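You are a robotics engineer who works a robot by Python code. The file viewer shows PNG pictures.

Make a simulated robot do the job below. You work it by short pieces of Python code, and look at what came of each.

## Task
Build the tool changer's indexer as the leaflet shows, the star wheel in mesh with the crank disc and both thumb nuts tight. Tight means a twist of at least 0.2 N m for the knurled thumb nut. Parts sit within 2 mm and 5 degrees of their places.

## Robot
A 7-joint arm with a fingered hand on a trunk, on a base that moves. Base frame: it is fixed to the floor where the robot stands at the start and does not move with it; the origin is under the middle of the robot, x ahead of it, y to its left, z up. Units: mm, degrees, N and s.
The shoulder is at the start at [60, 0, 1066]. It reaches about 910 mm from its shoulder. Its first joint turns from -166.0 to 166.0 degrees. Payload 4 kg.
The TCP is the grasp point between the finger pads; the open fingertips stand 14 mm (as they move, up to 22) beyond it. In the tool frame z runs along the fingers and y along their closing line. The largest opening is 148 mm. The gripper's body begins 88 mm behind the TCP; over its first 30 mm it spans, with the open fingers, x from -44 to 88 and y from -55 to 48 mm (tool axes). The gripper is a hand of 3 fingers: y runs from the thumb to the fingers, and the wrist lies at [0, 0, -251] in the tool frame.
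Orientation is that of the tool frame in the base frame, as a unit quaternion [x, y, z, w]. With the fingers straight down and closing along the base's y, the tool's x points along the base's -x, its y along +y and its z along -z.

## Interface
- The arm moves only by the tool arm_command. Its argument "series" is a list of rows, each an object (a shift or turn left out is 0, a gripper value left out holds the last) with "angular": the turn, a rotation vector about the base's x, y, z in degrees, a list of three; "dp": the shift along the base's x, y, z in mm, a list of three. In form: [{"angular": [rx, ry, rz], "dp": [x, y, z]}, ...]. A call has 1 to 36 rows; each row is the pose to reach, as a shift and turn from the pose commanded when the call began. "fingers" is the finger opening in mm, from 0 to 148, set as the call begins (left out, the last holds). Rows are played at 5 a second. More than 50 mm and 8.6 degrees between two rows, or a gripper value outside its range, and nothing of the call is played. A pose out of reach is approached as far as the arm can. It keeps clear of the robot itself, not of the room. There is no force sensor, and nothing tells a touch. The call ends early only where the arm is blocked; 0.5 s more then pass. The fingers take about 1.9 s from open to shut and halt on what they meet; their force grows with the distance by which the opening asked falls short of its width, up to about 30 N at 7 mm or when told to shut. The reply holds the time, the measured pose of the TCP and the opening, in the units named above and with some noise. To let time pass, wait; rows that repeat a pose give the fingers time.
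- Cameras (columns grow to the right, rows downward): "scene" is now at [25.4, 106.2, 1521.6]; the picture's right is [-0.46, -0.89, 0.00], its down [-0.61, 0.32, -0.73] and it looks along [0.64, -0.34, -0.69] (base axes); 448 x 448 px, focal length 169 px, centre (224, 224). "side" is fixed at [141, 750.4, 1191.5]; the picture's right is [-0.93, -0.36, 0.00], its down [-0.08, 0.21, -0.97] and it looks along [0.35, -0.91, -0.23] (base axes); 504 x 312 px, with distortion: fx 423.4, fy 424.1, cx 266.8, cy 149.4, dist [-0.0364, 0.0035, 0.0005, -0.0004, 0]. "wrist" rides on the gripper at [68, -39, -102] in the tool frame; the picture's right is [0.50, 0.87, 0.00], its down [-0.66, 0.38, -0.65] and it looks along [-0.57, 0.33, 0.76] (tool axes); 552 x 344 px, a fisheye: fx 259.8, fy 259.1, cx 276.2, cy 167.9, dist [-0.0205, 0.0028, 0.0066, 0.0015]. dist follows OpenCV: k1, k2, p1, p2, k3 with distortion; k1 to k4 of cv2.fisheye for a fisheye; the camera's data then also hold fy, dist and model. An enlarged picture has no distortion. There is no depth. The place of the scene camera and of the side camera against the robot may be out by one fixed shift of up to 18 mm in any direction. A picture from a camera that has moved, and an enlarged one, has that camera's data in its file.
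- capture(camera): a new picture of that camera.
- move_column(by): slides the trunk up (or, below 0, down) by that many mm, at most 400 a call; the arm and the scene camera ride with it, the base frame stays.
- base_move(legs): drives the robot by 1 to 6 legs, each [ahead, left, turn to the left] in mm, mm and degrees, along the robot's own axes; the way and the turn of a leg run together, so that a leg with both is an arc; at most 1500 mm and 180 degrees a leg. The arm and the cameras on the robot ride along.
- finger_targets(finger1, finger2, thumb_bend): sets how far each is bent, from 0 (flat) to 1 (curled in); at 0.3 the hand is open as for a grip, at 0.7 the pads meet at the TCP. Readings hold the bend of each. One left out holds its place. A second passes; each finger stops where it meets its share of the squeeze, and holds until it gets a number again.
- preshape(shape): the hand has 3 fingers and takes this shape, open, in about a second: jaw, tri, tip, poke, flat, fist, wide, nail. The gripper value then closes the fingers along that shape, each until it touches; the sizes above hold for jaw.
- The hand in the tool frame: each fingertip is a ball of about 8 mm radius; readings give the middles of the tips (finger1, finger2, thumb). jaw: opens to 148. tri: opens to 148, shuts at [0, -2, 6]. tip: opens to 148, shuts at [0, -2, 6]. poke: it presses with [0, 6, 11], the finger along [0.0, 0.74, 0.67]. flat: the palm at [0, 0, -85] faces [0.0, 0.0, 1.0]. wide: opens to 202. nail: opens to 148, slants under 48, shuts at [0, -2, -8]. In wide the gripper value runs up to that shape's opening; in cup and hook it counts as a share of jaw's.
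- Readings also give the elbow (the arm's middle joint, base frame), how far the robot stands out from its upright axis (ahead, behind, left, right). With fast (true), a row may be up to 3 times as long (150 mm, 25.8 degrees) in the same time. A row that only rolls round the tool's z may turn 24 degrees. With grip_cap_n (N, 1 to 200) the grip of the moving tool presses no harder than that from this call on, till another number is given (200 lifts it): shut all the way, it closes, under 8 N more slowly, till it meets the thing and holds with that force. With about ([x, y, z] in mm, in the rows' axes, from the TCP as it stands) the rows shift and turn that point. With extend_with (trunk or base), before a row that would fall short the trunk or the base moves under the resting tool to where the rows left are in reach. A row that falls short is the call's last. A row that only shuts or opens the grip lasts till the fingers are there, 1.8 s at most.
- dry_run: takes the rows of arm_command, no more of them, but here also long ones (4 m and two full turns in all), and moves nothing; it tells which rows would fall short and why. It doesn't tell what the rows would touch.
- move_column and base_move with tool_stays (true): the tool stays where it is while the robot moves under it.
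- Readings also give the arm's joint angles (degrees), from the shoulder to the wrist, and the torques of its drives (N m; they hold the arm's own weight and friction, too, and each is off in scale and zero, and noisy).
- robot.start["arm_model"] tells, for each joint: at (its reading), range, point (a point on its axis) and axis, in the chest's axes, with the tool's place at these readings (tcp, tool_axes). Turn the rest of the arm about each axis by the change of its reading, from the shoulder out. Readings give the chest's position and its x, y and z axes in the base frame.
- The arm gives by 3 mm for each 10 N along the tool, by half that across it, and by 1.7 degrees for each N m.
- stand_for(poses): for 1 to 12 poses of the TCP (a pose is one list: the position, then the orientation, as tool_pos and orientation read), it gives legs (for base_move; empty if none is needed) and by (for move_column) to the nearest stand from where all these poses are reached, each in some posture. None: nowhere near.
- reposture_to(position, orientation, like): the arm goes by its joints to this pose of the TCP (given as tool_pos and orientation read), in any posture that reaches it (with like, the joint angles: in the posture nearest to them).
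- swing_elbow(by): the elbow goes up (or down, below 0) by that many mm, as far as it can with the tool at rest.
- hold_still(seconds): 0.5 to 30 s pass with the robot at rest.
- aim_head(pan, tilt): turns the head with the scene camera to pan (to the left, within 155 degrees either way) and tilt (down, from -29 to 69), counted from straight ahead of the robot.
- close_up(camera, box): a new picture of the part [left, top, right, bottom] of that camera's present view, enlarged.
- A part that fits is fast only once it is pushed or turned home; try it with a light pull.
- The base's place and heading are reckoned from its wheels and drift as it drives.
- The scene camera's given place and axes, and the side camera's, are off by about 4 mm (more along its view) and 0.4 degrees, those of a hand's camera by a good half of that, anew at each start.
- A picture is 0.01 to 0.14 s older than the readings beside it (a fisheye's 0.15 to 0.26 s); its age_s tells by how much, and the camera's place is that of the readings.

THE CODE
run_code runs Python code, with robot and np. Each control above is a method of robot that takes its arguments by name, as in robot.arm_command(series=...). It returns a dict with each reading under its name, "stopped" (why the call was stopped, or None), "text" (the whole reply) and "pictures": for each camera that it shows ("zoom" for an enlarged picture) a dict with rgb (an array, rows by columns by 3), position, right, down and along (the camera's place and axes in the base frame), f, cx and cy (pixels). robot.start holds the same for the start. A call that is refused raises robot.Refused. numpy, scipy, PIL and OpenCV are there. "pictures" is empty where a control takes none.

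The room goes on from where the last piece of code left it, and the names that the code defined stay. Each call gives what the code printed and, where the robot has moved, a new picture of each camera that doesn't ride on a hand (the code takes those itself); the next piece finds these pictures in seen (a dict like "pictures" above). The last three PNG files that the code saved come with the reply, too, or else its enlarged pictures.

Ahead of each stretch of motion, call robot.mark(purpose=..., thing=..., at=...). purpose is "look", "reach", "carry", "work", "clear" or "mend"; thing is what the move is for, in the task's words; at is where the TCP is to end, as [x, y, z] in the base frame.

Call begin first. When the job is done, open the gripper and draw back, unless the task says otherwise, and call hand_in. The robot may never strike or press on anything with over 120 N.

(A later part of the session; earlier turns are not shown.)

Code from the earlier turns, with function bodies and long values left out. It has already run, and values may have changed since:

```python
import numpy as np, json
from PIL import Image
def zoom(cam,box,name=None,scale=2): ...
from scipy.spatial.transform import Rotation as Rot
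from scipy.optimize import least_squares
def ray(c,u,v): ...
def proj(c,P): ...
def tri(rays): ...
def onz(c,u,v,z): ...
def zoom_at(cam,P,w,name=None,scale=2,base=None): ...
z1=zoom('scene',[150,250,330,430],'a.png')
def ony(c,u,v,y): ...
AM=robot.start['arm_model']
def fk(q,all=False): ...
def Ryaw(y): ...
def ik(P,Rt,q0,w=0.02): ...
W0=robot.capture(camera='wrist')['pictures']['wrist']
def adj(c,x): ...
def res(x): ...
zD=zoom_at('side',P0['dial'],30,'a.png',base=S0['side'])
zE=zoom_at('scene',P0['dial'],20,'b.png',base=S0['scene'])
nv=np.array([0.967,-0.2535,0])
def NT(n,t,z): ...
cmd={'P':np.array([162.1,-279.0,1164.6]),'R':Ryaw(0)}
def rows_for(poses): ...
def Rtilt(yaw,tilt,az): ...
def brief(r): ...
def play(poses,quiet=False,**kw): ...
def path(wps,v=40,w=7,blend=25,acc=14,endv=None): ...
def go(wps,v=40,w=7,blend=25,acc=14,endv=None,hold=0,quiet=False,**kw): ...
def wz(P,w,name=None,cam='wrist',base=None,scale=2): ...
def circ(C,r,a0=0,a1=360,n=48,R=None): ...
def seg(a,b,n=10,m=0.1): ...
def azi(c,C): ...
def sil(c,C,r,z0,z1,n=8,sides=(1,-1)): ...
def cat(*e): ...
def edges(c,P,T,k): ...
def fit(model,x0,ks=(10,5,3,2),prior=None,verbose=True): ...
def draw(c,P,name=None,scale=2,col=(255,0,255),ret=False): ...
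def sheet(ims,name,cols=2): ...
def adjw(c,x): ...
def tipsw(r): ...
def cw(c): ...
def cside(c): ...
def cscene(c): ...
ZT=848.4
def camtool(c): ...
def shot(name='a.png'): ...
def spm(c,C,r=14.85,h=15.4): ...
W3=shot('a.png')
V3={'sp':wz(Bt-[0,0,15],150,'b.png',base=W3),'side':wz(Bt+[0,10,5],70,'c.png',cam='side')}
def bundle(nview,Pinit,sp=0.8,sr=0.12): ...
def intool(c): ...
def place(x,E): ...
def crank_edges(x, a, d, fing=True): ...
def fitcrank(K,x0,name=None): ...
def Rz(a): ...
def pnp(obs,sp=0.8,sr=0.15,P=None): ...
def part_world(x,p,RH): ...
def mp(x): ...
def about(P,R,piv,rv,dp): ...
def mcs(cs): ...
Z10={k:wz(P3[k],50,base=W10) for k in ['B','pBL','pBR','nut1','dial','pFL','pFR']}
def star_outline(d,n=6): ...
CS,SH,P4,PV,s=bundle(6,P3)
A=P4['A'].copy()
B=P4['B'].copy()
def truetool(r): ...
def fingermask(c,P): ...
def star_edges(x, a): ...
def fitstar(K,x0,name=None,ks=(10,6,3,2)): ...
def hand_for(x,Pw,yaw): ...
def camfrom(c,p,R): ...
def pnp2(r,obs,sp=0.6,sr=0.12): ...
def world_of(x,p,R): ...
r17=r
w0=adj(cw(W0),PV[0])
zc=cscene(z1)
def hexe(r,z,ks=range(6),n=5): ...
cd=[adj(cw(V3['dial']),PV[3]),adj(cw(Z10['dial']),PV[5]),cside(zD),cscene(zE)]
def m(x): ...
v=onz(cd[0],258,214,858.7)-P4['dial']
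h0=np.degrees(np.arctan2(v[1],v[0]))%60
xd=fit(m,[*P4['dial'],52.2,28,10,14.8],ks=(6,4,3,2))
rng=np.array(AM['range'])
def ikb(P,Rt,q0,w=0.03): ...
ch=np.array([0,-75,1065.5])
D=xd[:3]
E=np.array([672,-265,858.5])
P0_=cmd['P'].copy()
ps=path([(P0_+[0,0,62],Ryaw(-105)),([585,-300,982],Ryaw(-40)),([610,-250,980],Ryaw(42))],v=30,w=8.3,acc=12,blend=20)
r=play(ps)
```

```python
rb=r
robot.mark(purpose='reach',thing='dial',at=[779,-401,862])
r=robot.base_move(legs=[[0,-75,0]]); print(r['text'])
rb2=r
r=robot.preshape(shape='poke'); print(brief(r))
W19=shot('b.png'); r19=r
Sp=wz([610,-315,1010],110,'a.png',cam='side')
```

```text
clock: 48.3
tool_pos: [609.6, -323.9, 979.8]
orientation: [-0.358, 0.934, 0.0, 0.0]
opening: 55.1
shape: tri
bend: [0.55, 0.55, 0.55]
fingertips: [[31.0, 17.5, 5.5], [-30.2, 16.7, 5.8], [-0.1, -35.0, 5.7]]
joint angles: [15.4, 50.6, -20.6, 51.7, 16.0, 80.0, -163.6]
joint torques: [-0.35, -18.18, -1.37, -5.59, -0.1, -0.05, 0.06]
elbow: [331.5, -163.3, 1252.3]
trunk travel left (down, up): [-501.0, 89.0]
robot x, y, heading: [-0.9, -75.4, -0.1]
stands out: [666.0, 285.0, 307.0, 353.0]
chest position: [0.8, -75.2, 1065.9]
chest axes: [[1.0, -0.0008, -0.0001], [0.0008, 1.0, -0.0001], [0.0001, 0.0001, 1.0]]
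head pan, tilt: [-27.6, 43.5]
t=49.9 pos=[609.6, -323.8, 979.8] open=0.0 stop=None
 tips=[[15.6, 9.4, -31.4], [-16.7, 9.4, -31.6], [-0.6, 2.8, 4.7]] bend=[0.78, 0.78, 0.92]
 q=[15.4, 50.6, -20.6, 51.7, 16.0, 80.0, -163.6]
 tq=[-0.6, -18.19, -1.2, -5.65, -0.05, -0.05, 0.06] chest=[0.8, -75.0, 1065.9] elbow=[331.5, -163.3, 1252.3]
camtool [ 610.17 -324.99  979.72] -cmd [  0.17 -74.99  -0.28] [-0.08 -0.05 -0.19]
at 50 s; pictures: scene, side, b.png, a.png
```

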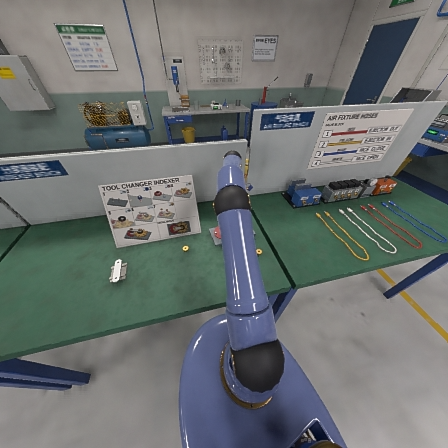

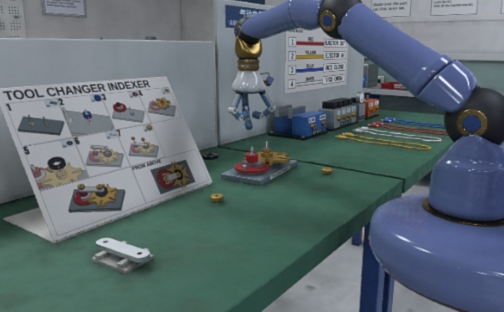

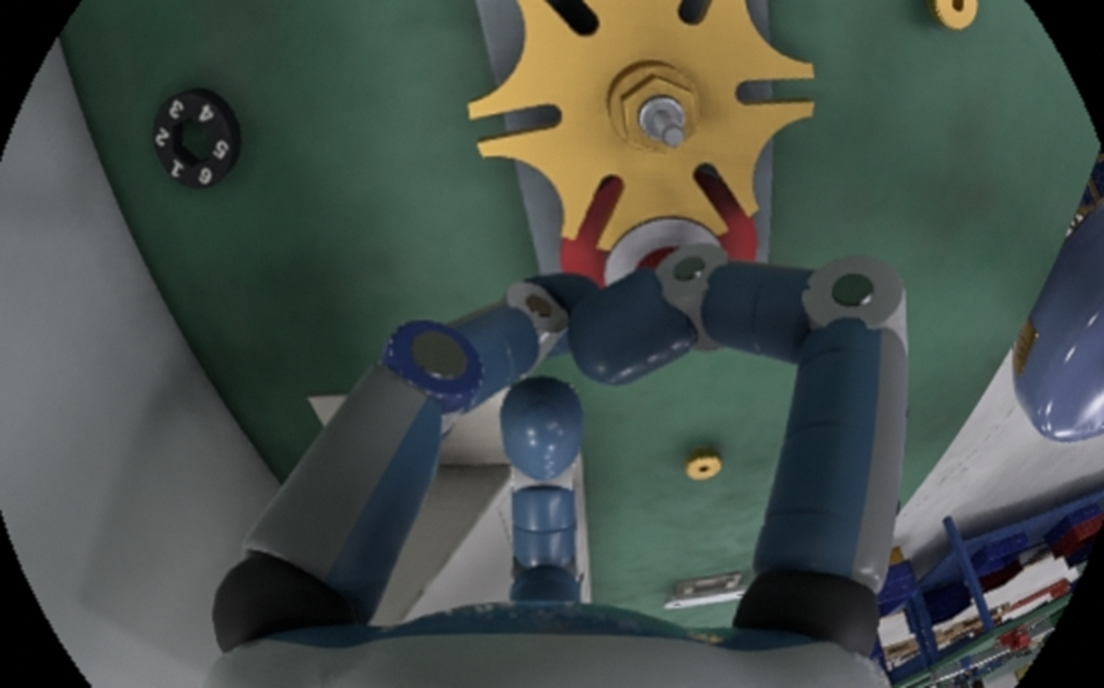

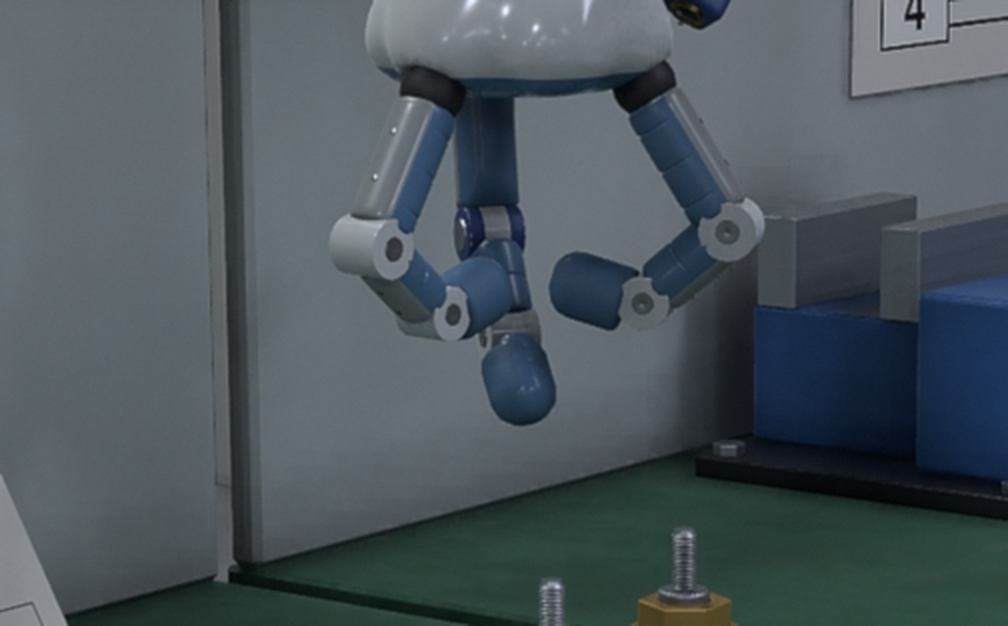

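```python
cmd['P']=cmd['P']+[0,-75,0]
Z19={k:wz(P4[k],w,base=W19) for k,w in[('B',70),('dial',70),('nut2',50),('nut1',50)]}
sheet([draw(cw(Z19[k]),P4[k],scale=1) for k in Z19],'a.png')
PAD=np.array([-0.5,4.5,6.3])
D=xd[:3].copy()
Rd=Rtilt(45,38,-45)
hov=D+[0,0,20]-Rd.apply(PAD)
ps=path([(hov+[-14,8,38],Rtilt(45,35,-45)),(hov,Rd)],v=30,w=6,acc=10,endv=6,blend=20)
print(len(ps),robot.dry_run(series=rows_for(ps))['text'])
```

```text
12 every row is in reach
fingertips at the last pose, as now bent (base frame): [[752.0, -397.0, 905.0], [775.0, -374.0, 906.0], [782.0, -404.0, 881.0]]
at 50 s; pictures: scene, side, a.png
```

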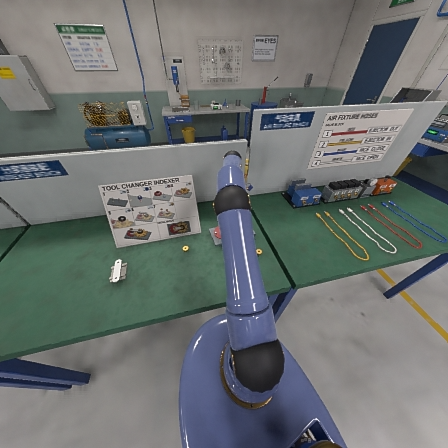

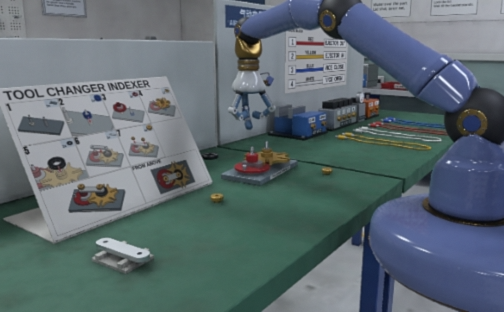

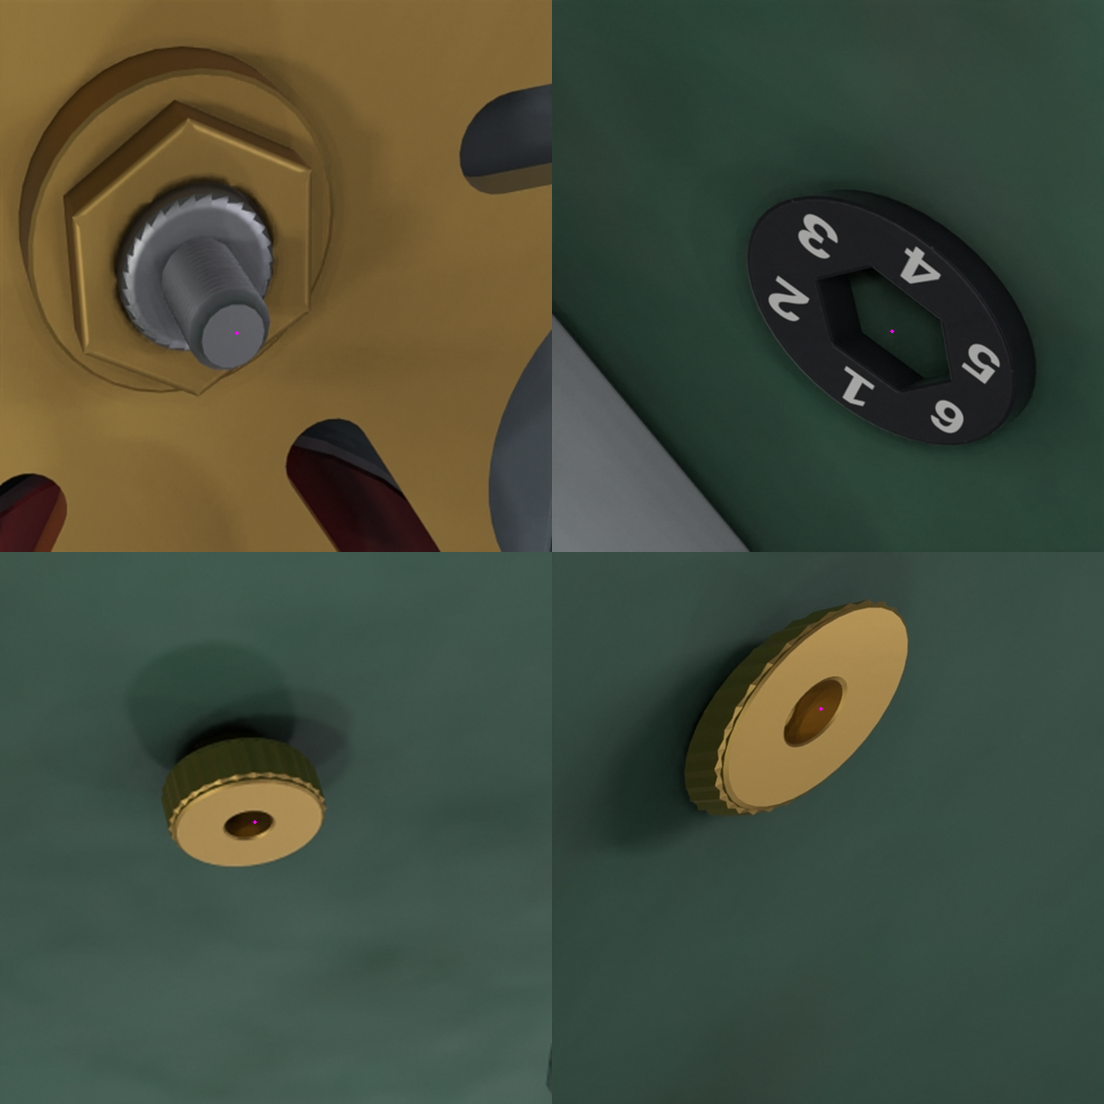

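```python
c=cw(Z19['B'])
vs=np.array([onz(c,u,v,907.8) for u,v in[(188,120),(310,168),(309,311),(199,393),(86,352),(75,218)]]); cc=vs.mean(0)
ang=np.degrees(np.arctan2(*(vs-cc)[:,1::-1].T))%60; print(cc,np.linalg.norm(vs-cc,axis=1),ang,ang.mean())
r=play(ps+[ps[-1]])
W20=shot('c.png'); r20=r
K20=wz(D+[0,0,8],130,'a.png',base=W20); S20=wz(D+[-8,10,28],50,'b.png',cam='side')
```

```text
[ 564.03 -341.7   907.8 ] [14.24 14.33 14.32 14.18 14.25 14.16] [22.62 23.31 21.78 22.5  22.66 22.54] 22.570716042178947
t=52.7 pos=[781.8, -403.4, 887.6] open=0.0 stop=None
 tips=[[16.1, 10.8, -32.4], [-16.0, 9.4, -32.1], [-0.5, -0.9, 5.4]] bend=[0.78, 0.78, 0.9]
 q=[12.4, 72.8, -25.8, 34.7, 8.8, 40.5, -152.8]
 tq=[-0.31, -20.85, -1.41, -5.63, -0.23, -0.71, -0.02] chest=[0.9, -75.0, 1065.8] elbow=[377.6, -162.9, 1135.5]
 err [0.44 0.62 1.15] [ 0.33  0.13 -0.22]
camtool [ 783.35 -405.12  886.56] -cmd [ 1.99 -1.1   0.11] [ 0.21  0.28 -0.34]
at 53 s; pictures: scene, side, c.png, a.png, b.png
```

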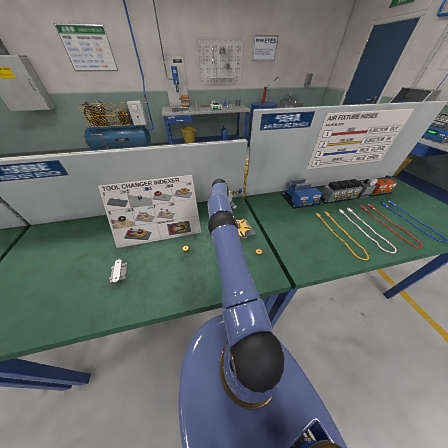

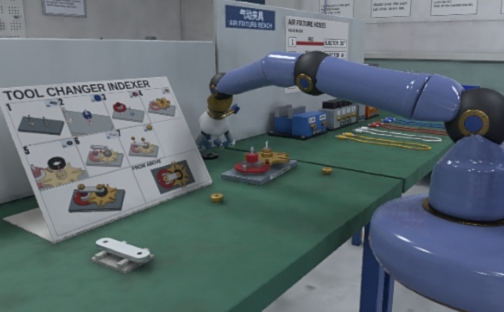

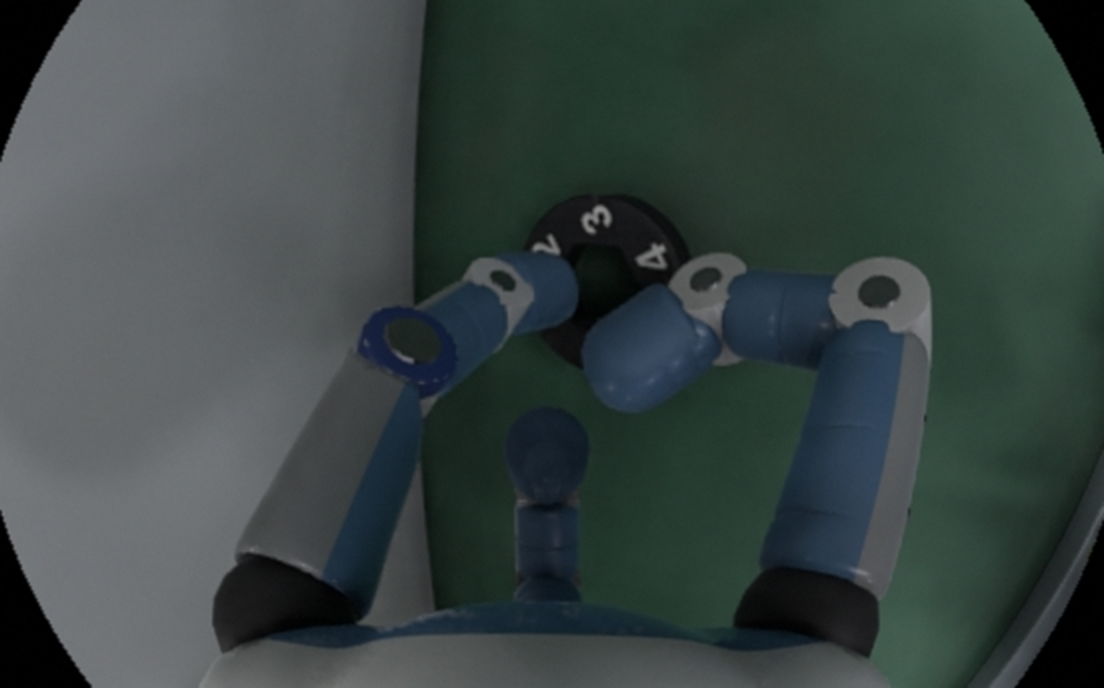

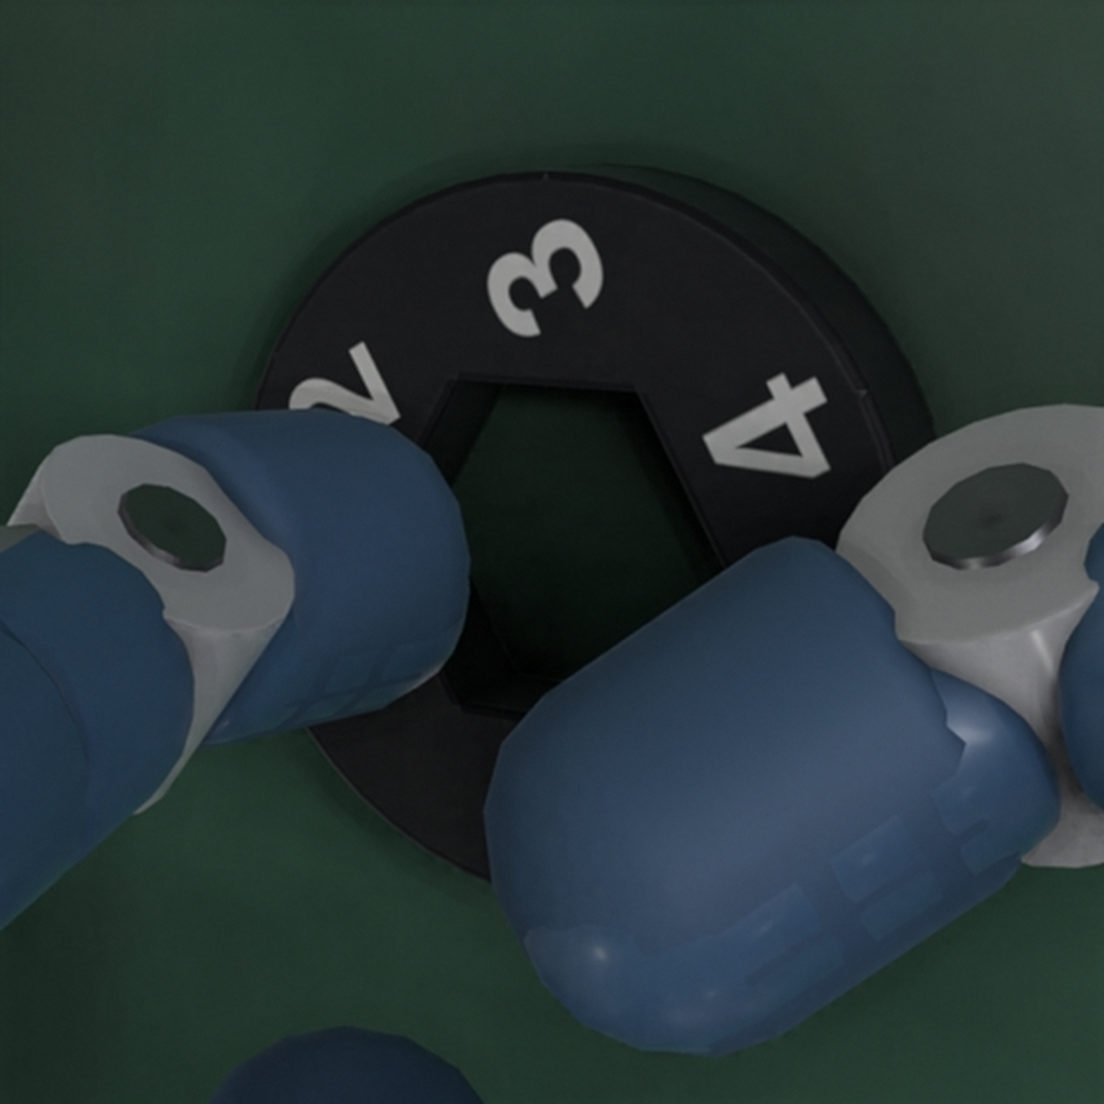

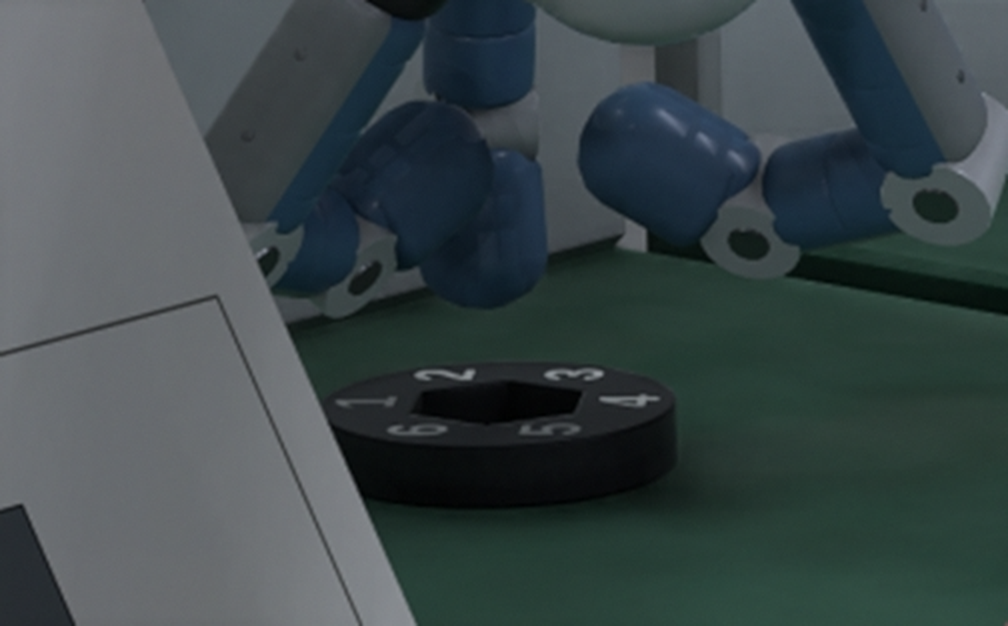

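```python
c=cw(K20); cs=cside(S20)
def m(x):
    P,T=place(np.r_[xd[:4],0,0],hexe(14.86,0)); return [(adj(c,np.r_[x,0,0,0]),P,T)]
pts=[(456,377),(637,387),(458,705)]
hv=place(np.r_[xd[:4],0,0],(np.array([[14.86*np.cos(np.radians(60*k)),14.86*np.sin(np.radians(60*k)),0] for k in range(6)]),np.zeros((6,3))))[0]
print(proj(c,hv)*2)
print(np.array([onz(c,u/2,v/2,858.7) for u,v in pts]),hv)
pad,e=tri([ray(c,345/2,555/2),ray(cs,484/2,250/2)]); print(pad,e,pad-D)
print(tipsw(r20)[2]-D, proj(cs,D)*2, onz(cs,484/2,308/2,872)-D)
```

```text
[[485.29 719.16]
 [659.63 747.7 ]
 [760.09 591.99]
 [667.76 403.82]
 [483.58 390.68]
 [401.2  549.36]]
[[ 789.8  -418.83  858.7 ]
 [ 775.1  -417.    858.7 ]
 [ 793.37 -393.27  858.7 ]] [[ 791.04 -392.14  858.71]
 [ 776.32 -390.15  858.71]
 [ 767.22 -401.9   858.71]
 [ 772.85 -415.65  858.71]
 [ 787.58 -417.65  858.71]
 [ 796.67 -405.9   858.71]]
[ 786.76 -409.96  881.37] [np.float64(0.07010878550544852), np.float64(0.0701087855050826)] [ 4.82 -6.07 22.66]
[ 3.04 -1.99 25.17] [[497.22 400.98]] [ 5.16 -5.98 13.29]
at 53 s; pictures: none, as the robot has not moved
```

```python
def finger_sph(phi,joints,rad=(9.5,9.5,8,9)):
    e=np.array([np.cos(np.radians(phi)),np.sin(np.radians(phi)),0]);t=np.array([-e[1],e[0],0]);S=[]
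    J=[r*e+[0,0,z] for r,z in joints]
    for i in range(3):
        for s in(0,.33,.66): S.append((J[i]*(1-s)+J[i+1]*s,rad[i]))
    for i in(1,2):
        for s in(-3.5,3.5): S.append((J[i]+s*t,rad[i]))
    for s in(-1.5,1.5): S.append((J[3]+s*t,9))
    return S
BODY=[(np.array([0,0,-112.]),50),(np.array([0,0,-160.]),35),(np.array([0,0,-200.]),42),(np.array([0,0,-251.]),52),(np.array([72,-41,-108.]),20),(np.array([50,-29,-125.]),10)]
def hand_poke(): return BODY+finger_sph(30,[(33,-88),(63,-47),(38,-25),(18,-32)])+finger_sph(150,[(33,-88),(63,-47),(38,-25),(18,-32)])+finger_sph(270,[(33,-88),(35,-36),(14,-7),(0,7)])
def hand_tri(o):
    R=o/2+8; J=[(33,-88),(40+R/3,-40),(R+9,-9),(R-1.5,8)]
    return BODY+sum([finger_sph(p,J) for p in(30,150,270)],[])
def dcyl(p,C,r,z0,z1):
    a=np.hypot(*(p[:2]-C[:2]))-r; b=max(z0-p[2],p[2]-z1)
    return np.hypot(max(a,0),max(b,0))+min(max(a,b),0)
def dquad(p,o,u,v):
    lu,lv=np.linalg.norm(u),np.linalg.norm(v); d=p-o
    return np.linalg.norm(d-u*np.clip(d@u/lu**2,0,1)-v*np.clip(d@v/lv**2,0,1))
LB=np.array([646,-167,850.]);LT=np.array([788,-200,1118.]);LU=np.array([100,412,0.])
def env(p):
    return {'A':min(dcyl(p,A,4,860,931),dcyl(p,A,16.4,860,911)),'disc':min(dcyl(p,A,48,860,878),dcyl(p,A,28,860,890)),'B':min(dcyl(p,B,4,860,931),dcyl(p,B,17.5,860,911)),'star':dcyl(p,B,69,879,887.3),
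     'plate':dquad(p,P4['pFR'],P4['pFL']-P4['pFR'],P4['pBR']-P4['pFR']),'leaflet':dquad(p,LB,LT-LB,LU)-3,'wall':917-p@nv}
def clear(ps,S):
    best={}
    for i,(P,R) in enumerate(ps):
        for c,r in S:
            for k,d in env(P+R.apply(c)).items():
                if k not in best or d-r<best[k][0]: best[k]=(round(d-r,1),i)
    return {k:(float(a),b) for k,(a,b) in best.items()}
lb=onz(adj(cw(W3),PV[3]),652/2,439/2,851); print('leaflet corner',lb,'wall',[onz(cw(W20),u/2,v/2,ZT)@nv for u,v in[(415,150),(425,470)]])
PAD=np.array([-0.5,0.5,7.5])
pad0=cmd['P']+cmd['R'].apply(PAD); padin=pad0+[-2.8,2.5,-21.3]; print(pad0,padin)
padend=np.array([677,-261,padin[2]])
def dragpose(s):
    R=Rtilt(45+3*s,38*(1-s)+2*s,-45); return padin*(1-s)+padend*s-R.apply(PAD),R
ss=(1-np.cos(np.linspace(0,np.pi,21)))/2
drag=[dragpose(s) for s in ss]
print(clear(drag,hand_poke()))
print([round(np.linalg.norm(P+R.apply([0,0,-251])-[60.8,-75,1066])) for P,R in drag])
print(robot.dry_run(series=rows_for(drag))['text'])
```

```text
leaflet corner [ 648.43 -165.62  851.  ] wall [np.float64(950.4400701523258), np.float64(946.9238703949436)]
[ 784.7  -406.65  880.23] [ 781.9  -404.15  858.93]
{'A': (16.8, 20), 'disc': (13.2, 20), 'B': (50.1, 15), 'star': (12.1, 12), 'plate': (19.4, 20), 'leaflet': (11.1, 20), 'wall': (46.4, 0)}
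[646, 646, 645, 645, 643, 642, 641, 640, 639, 638, 638, 638, 638, 638, 638, 638, 638, 638, 638, 638, 638]
every row is in reach
fingertips at the last pose, as now bent (base frame): [[658.0, -266.0, 898.0], [681.0, -243.0, 898.0], [677.0, -261.0, 861.0]]
at 53 s; pictures: scene, side
```

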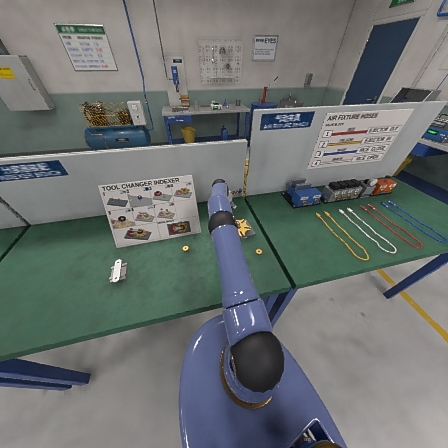

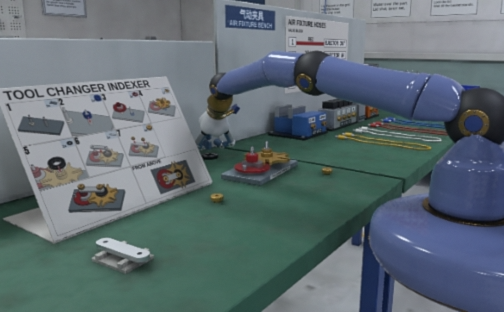

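```python
r=go([(cmd['P']+[-2.8,2.5,-7],cmd['R']),drag[0]],v=7,acc=4,endv=3,blend=3)
W21=shot(None)
K21=wz(D,130,'a.png',base=W21); S21=wz(D+[-8,10,18],50,'b.png',cam='side')
```

```text
t=54.6 pos=[778.6, -400.6, 865.3] open=0.0 stop=None
 tips=[[16.1, 10.8, -32.4], [-16.0, 9.4, -32.1], [-0.5, -0.9, 5.4]] bend=[0.78, 0.78, 0.9]
 q=[11.6, 73.0, -25.6, 38.6, 8.5, 36.8, -152.3]
 tq=[-0.3, -20.29, -1.86, -6.26, -0.26, -0.58, 0.05] chest=[0.8, -75.0, 1065.9] elbow=[383.5, -158.7, 1133.8]
 err [0.04 0.92 0.15] [ 0.33  0.13 -0.22]
camtool [ 777.63 -401.94  865.78] -cmd [-0.93 -0.43  0.63] [ 0.22  0.19 -0.14]
at 55 s; pictures: scene, side, a.png, b.png
```

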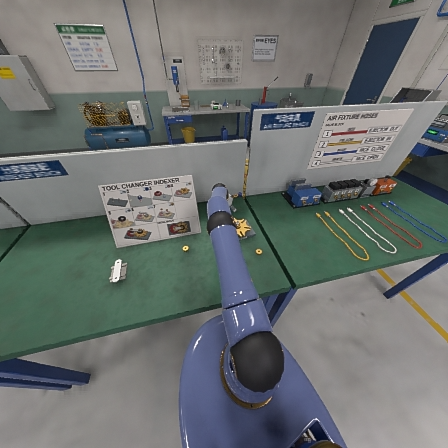

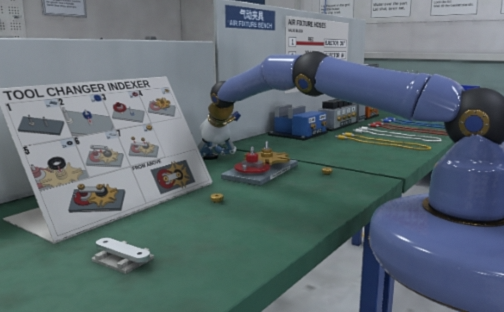

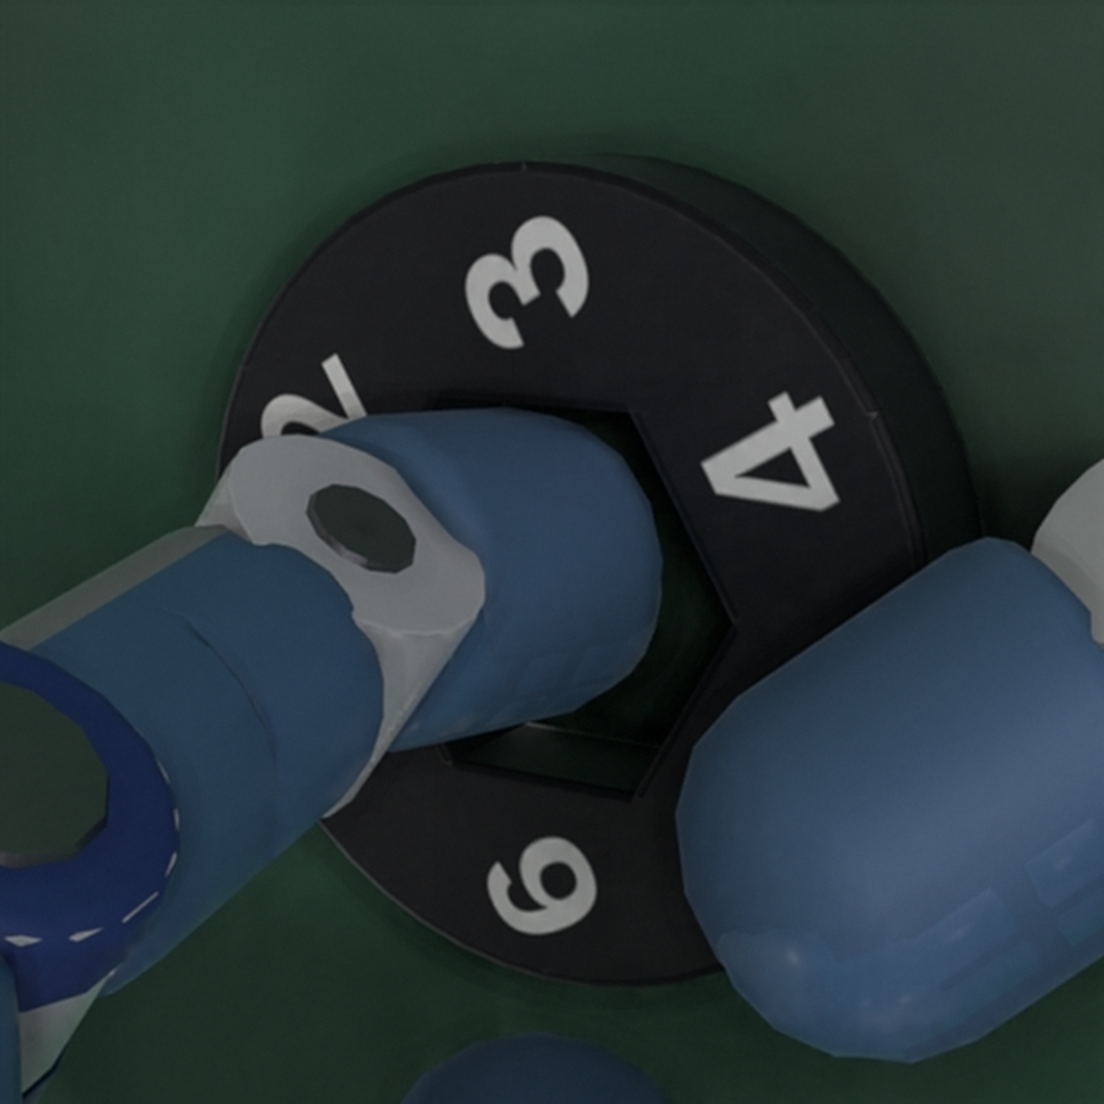

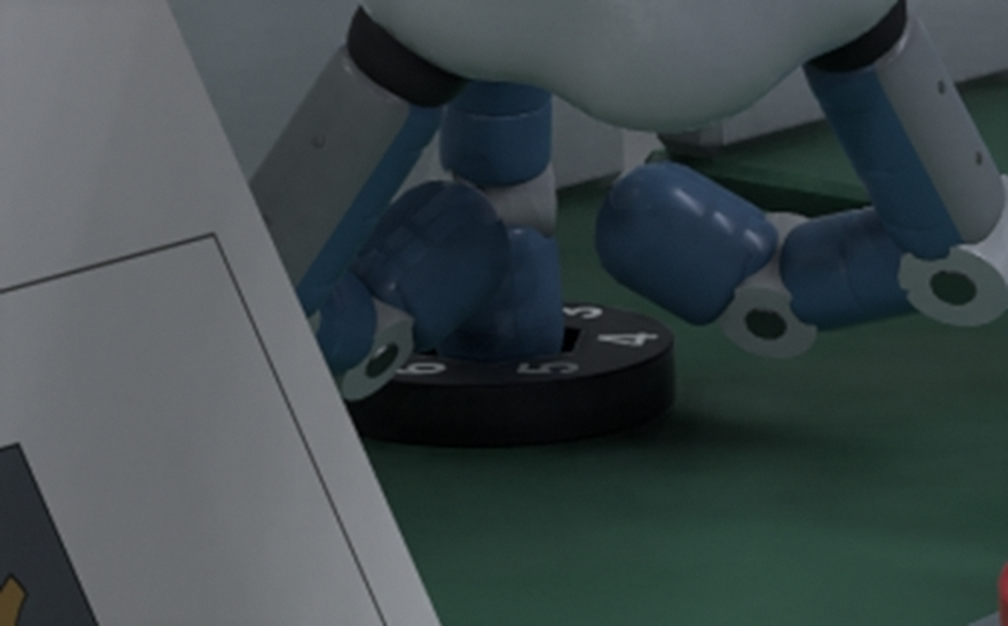

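```python
robot.mark(purpose='work',thing='dial',at=drag[-1][0].tolist())
r=play(drag[1:])
W22=shot('c.png'); r22=r
K22=wz([680,-265,858],130,'a.png',base=W22); S22=wz([660,-255,875],70,'b.png',cam='side')
```

```text
t=58.9 pos=[676.9, -261.1, 868.2] open=0.0 stop=None
 tips=[[16.1, 10.8, -32.4], [-16.0, 9.4, -32.1], [-0.5, -0.9, 5.4]] bend=[0.78, 0.78, 0.9]
 q=[10.2, 64.1, -16.4, 44.9, 14.4, 70.5, -160.1]
 tq=[0.02, -19.25, -0.7, -6.11, -0.09, 0.04, 0.01] chest=[1.0, -74.4, 1066.8] elbow=[372.6, -142.2, 1182.1]
 err [0.05 0.42 1.76] [-0.3  -0.1   0.16]
camtool [ 678.17 -261.63  868.59] -cmd [ 1.31 -0.11  2.15] [-0.39 -0.01  0.11]
at 59 s; pictures: scene, side, c.png, a.png, b.png
```

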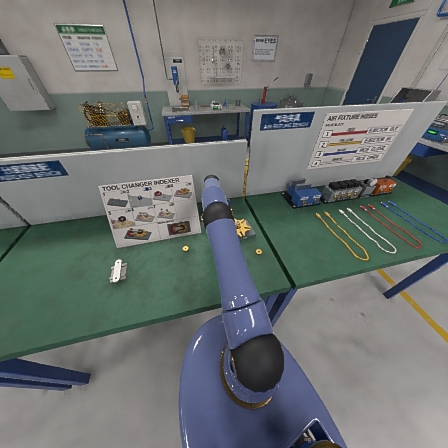

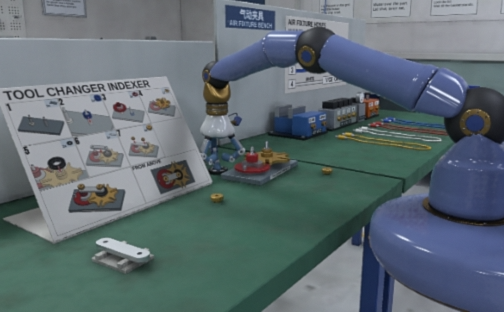

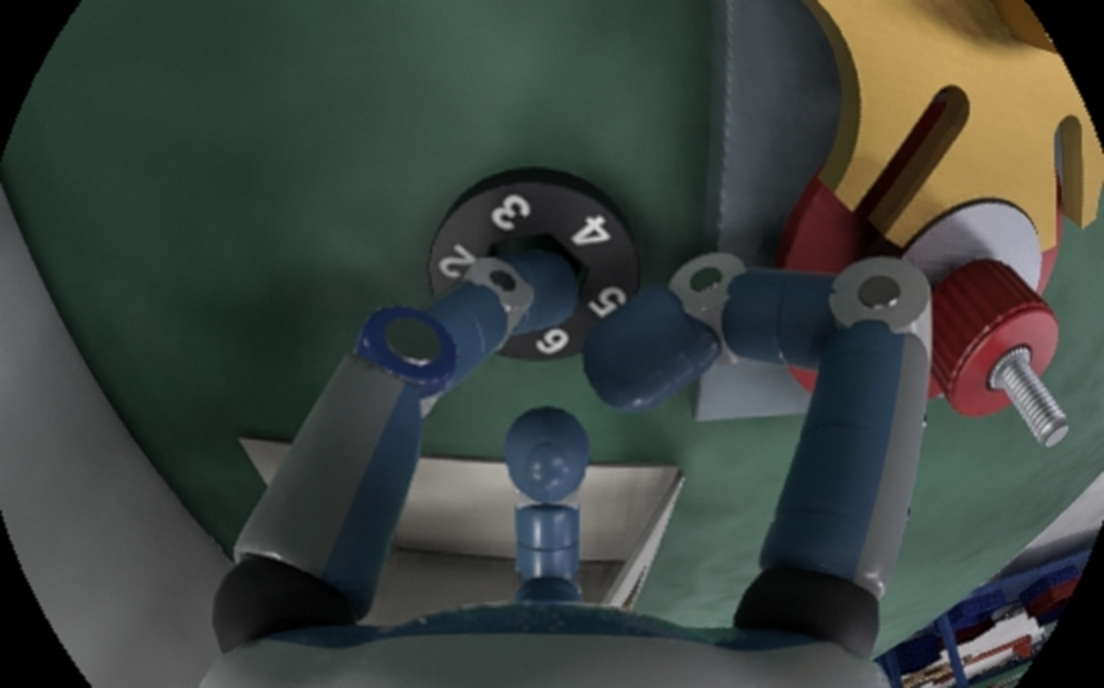

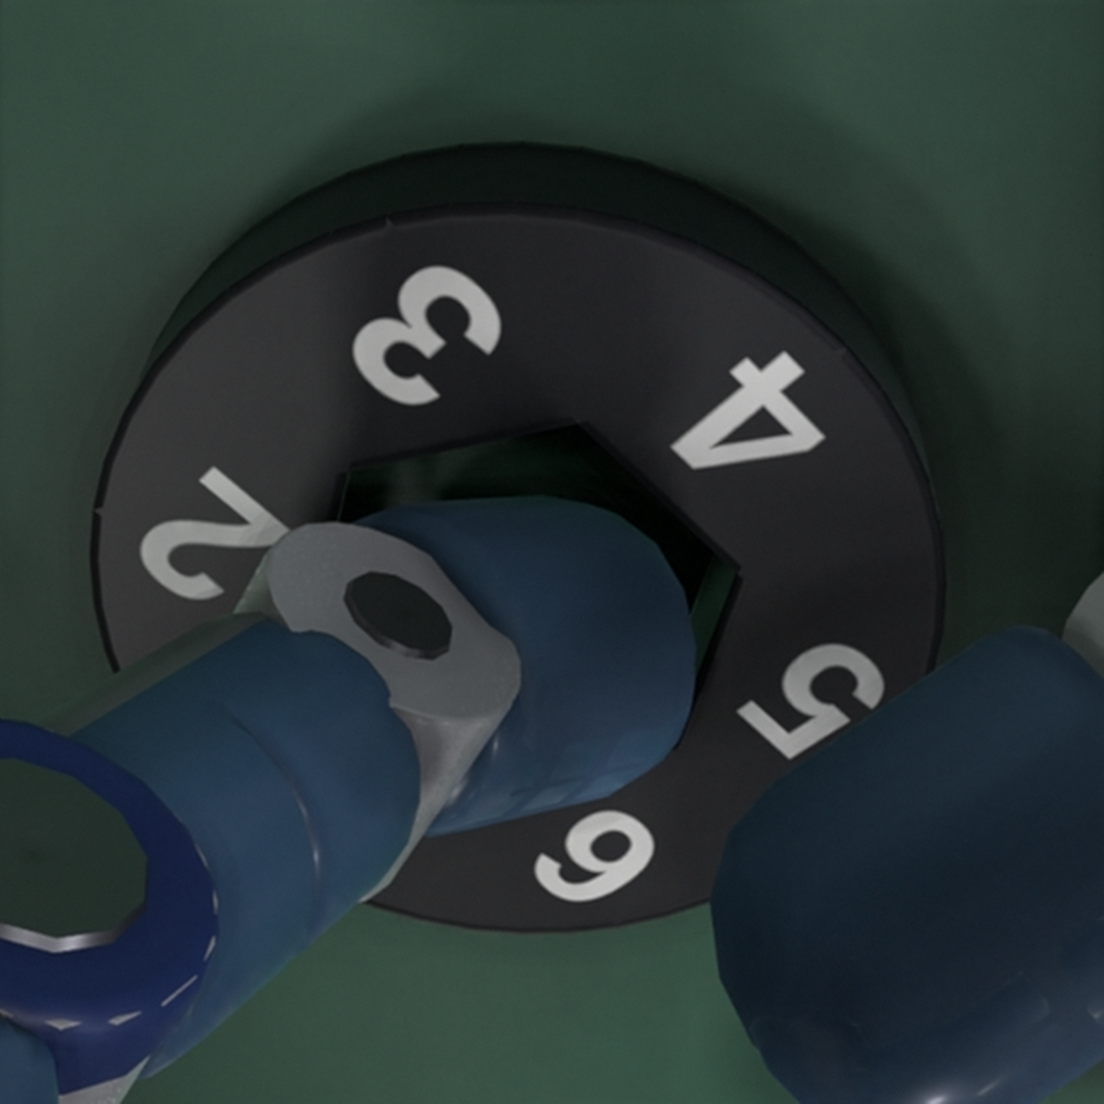

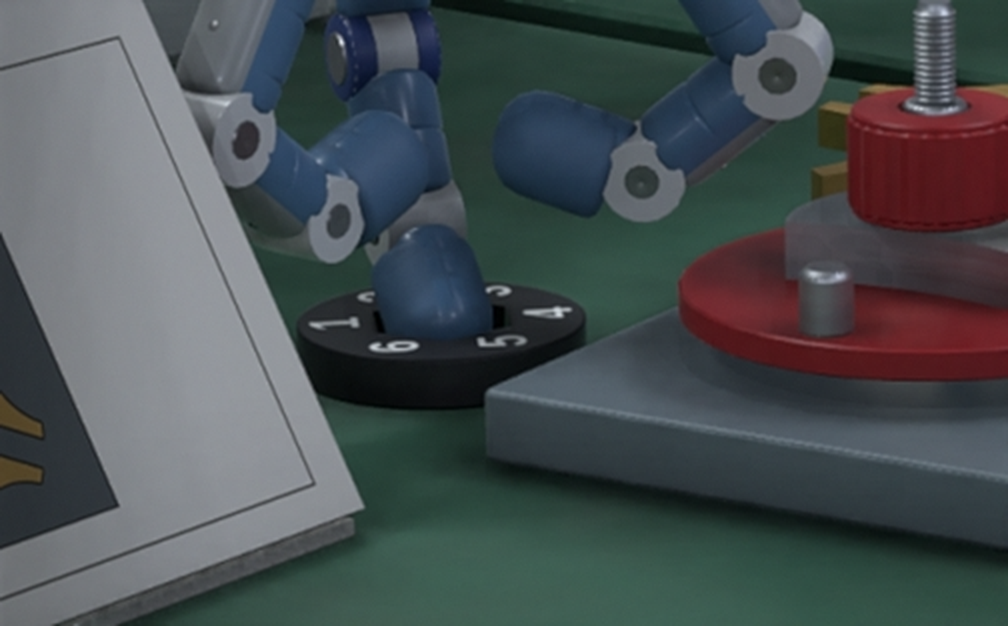

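```python
def dial_edges(x,a,hexk=range(6),r=27.9,th=10.2,rh=14.75):
    return place(x,cat(hexe(rh,0,hexk,6),circ([0,0,-.4],r,a+95,a+265,40),circ([0,0,-th+.3],r,a-65,a+65,30)))
c=cw(K22); cs=cside(S22)
vs=np.array([onz(c,u/2,v/2,858.7) for u,v in[(345,463),(579,419),(742,572)]]); cc=vs[0]+vs[2]-vs[1]; print(cc,np.degrees(np.arctan2(*(vs-cc)[:,1::-1].T))%60)
D2=cc.copy()
def hand_open():
    J=[(33,-88),(66,-45),(78,-16),(82,8)]
    return BODY+sum([finger_sph(p,J) for p in(30,150,270)],[])
Pp=np.array([674,-280,925.])
ps=path([(cmd['P']+[3,-3,22],cmd['R']),(Pp+[2,4,0],Ryaw(25)),(Pp,Ryaw(-38))],v=20,w=8.3,acc=8,blend=10)
print(len(ps),clear(ps,hand_poke()),clear([(Pp,Ryaw(-38))],hand_open()))
print(robot.dry_run(series=rows_for(ps))['text'])
print(clear([(np.r_[D2[:2],864.5],Ryaw(-38))],hand_tri(70)))
```

```text
[ 682.18 -265.25  858.7 ] [2.29 1.56 0.66]
14 {'A': (17.9, 0), 'disc': (16.1, 0), 'B': (52.4, 0), 'star': (19.5, 0), 'plate': (23.3, 0), 'leaflet': (11.0, 1), 'wall': (121.8, 13)} {'A': (63.8, 0), 'disc': (47.6, 0), 'B': (32.4, 0), 'star': (20.7, 0), 'plate': (44.0, 0), 'leaflet': (32.2, 0), 'wall': (103.7, 0)}
every row is in reach
fingertips at the last pose, as now bent (base frame): [[668.0, -262.0, 957.0], [693.0, -283.0, 957.0], [674.0, -280.0, 919.0]]
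{'A': (27.7, 0), 'disc': (28.0, 0), 'B': (62.7, 0), 'star': (14.2, 0), 'plate': (13.2, 0), 'leaflet': (28.5, 0), 'wall': (126.2, 0)}
at 59 s; pictures: scene, side
```

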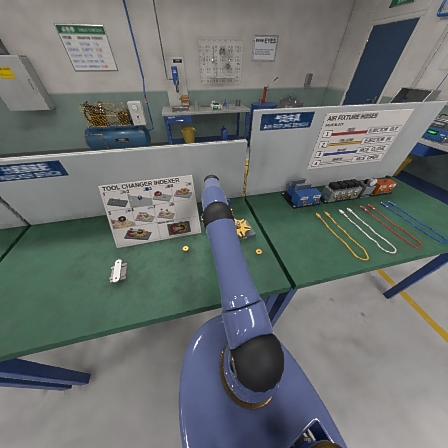

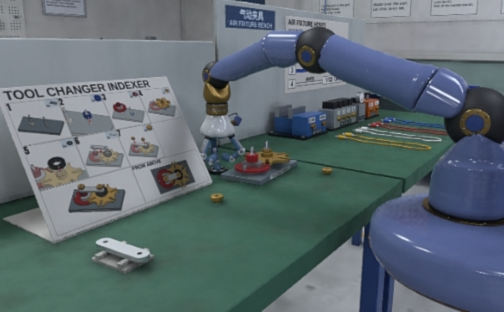

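```python
robot.mark(purpose='reach',thing='dial',at=[682,-265,864.5])
r=play(ps,quiet=True)
r=robot.preshape(shape='tri'); print(brief(r))
W23=shot('c.png'); r23=r
K23=wz(D2,110,'a.png',base=W23); S23=wz(D2+[-8,10,10],42,'b.png',cam='side')
c=cw(K23); cs=cside(S23)
def m(x):
    X=np.r_[x[:4],0,0]
    return [(adj(c,np.r_[x[4:7],0,0,0]),*dial_edges(X,azi(c,X[:3])-X[3])),(cs,*dial_edges(X,azi(cs,X[:3])-X[3]))]
xd2=fit(m,[*D2,1.5,0,0,0],ks=(14,8,4,2),prior=lambda y:y[4:7]*2)
draw(*m(xd2)[0][:2],'a.png');draw(*m(xd2)[1][:2],'b.png');
```

```text
t=63.1 pos=[674.9, -280.1, 925.4] open=143.9 stop=None
 tips=[[69.7, 39.8, 6.3], [-69.0, 40.4, 6.6], [0.5, -81.3, 5.8]] bend=[0.31, 0.31, 0.31]
 q=[12.4, 67.1, -24.2, 29.3, 22.1, 85.8, -76.2]
 tq=[-0.38, -19.94, -1.26, -5.77, -0.1, 0.03, 0.04] chest=[1.1, -74.4, 1066.8] elbow=[374.2, -157.3, 1169.5]
camtool [ 675.31 -280.44  925.63] -cmd [ 1.31 -0.44  0.63] [-0.18  0.15  0.21]
fit [ 680.71 -266.87  858.14   -1.94   -0.16    0.13   -0.2 ] med res px 0.38 n 191
at 63 s; pictures: scene, side, c.png, a.png, b.png
```

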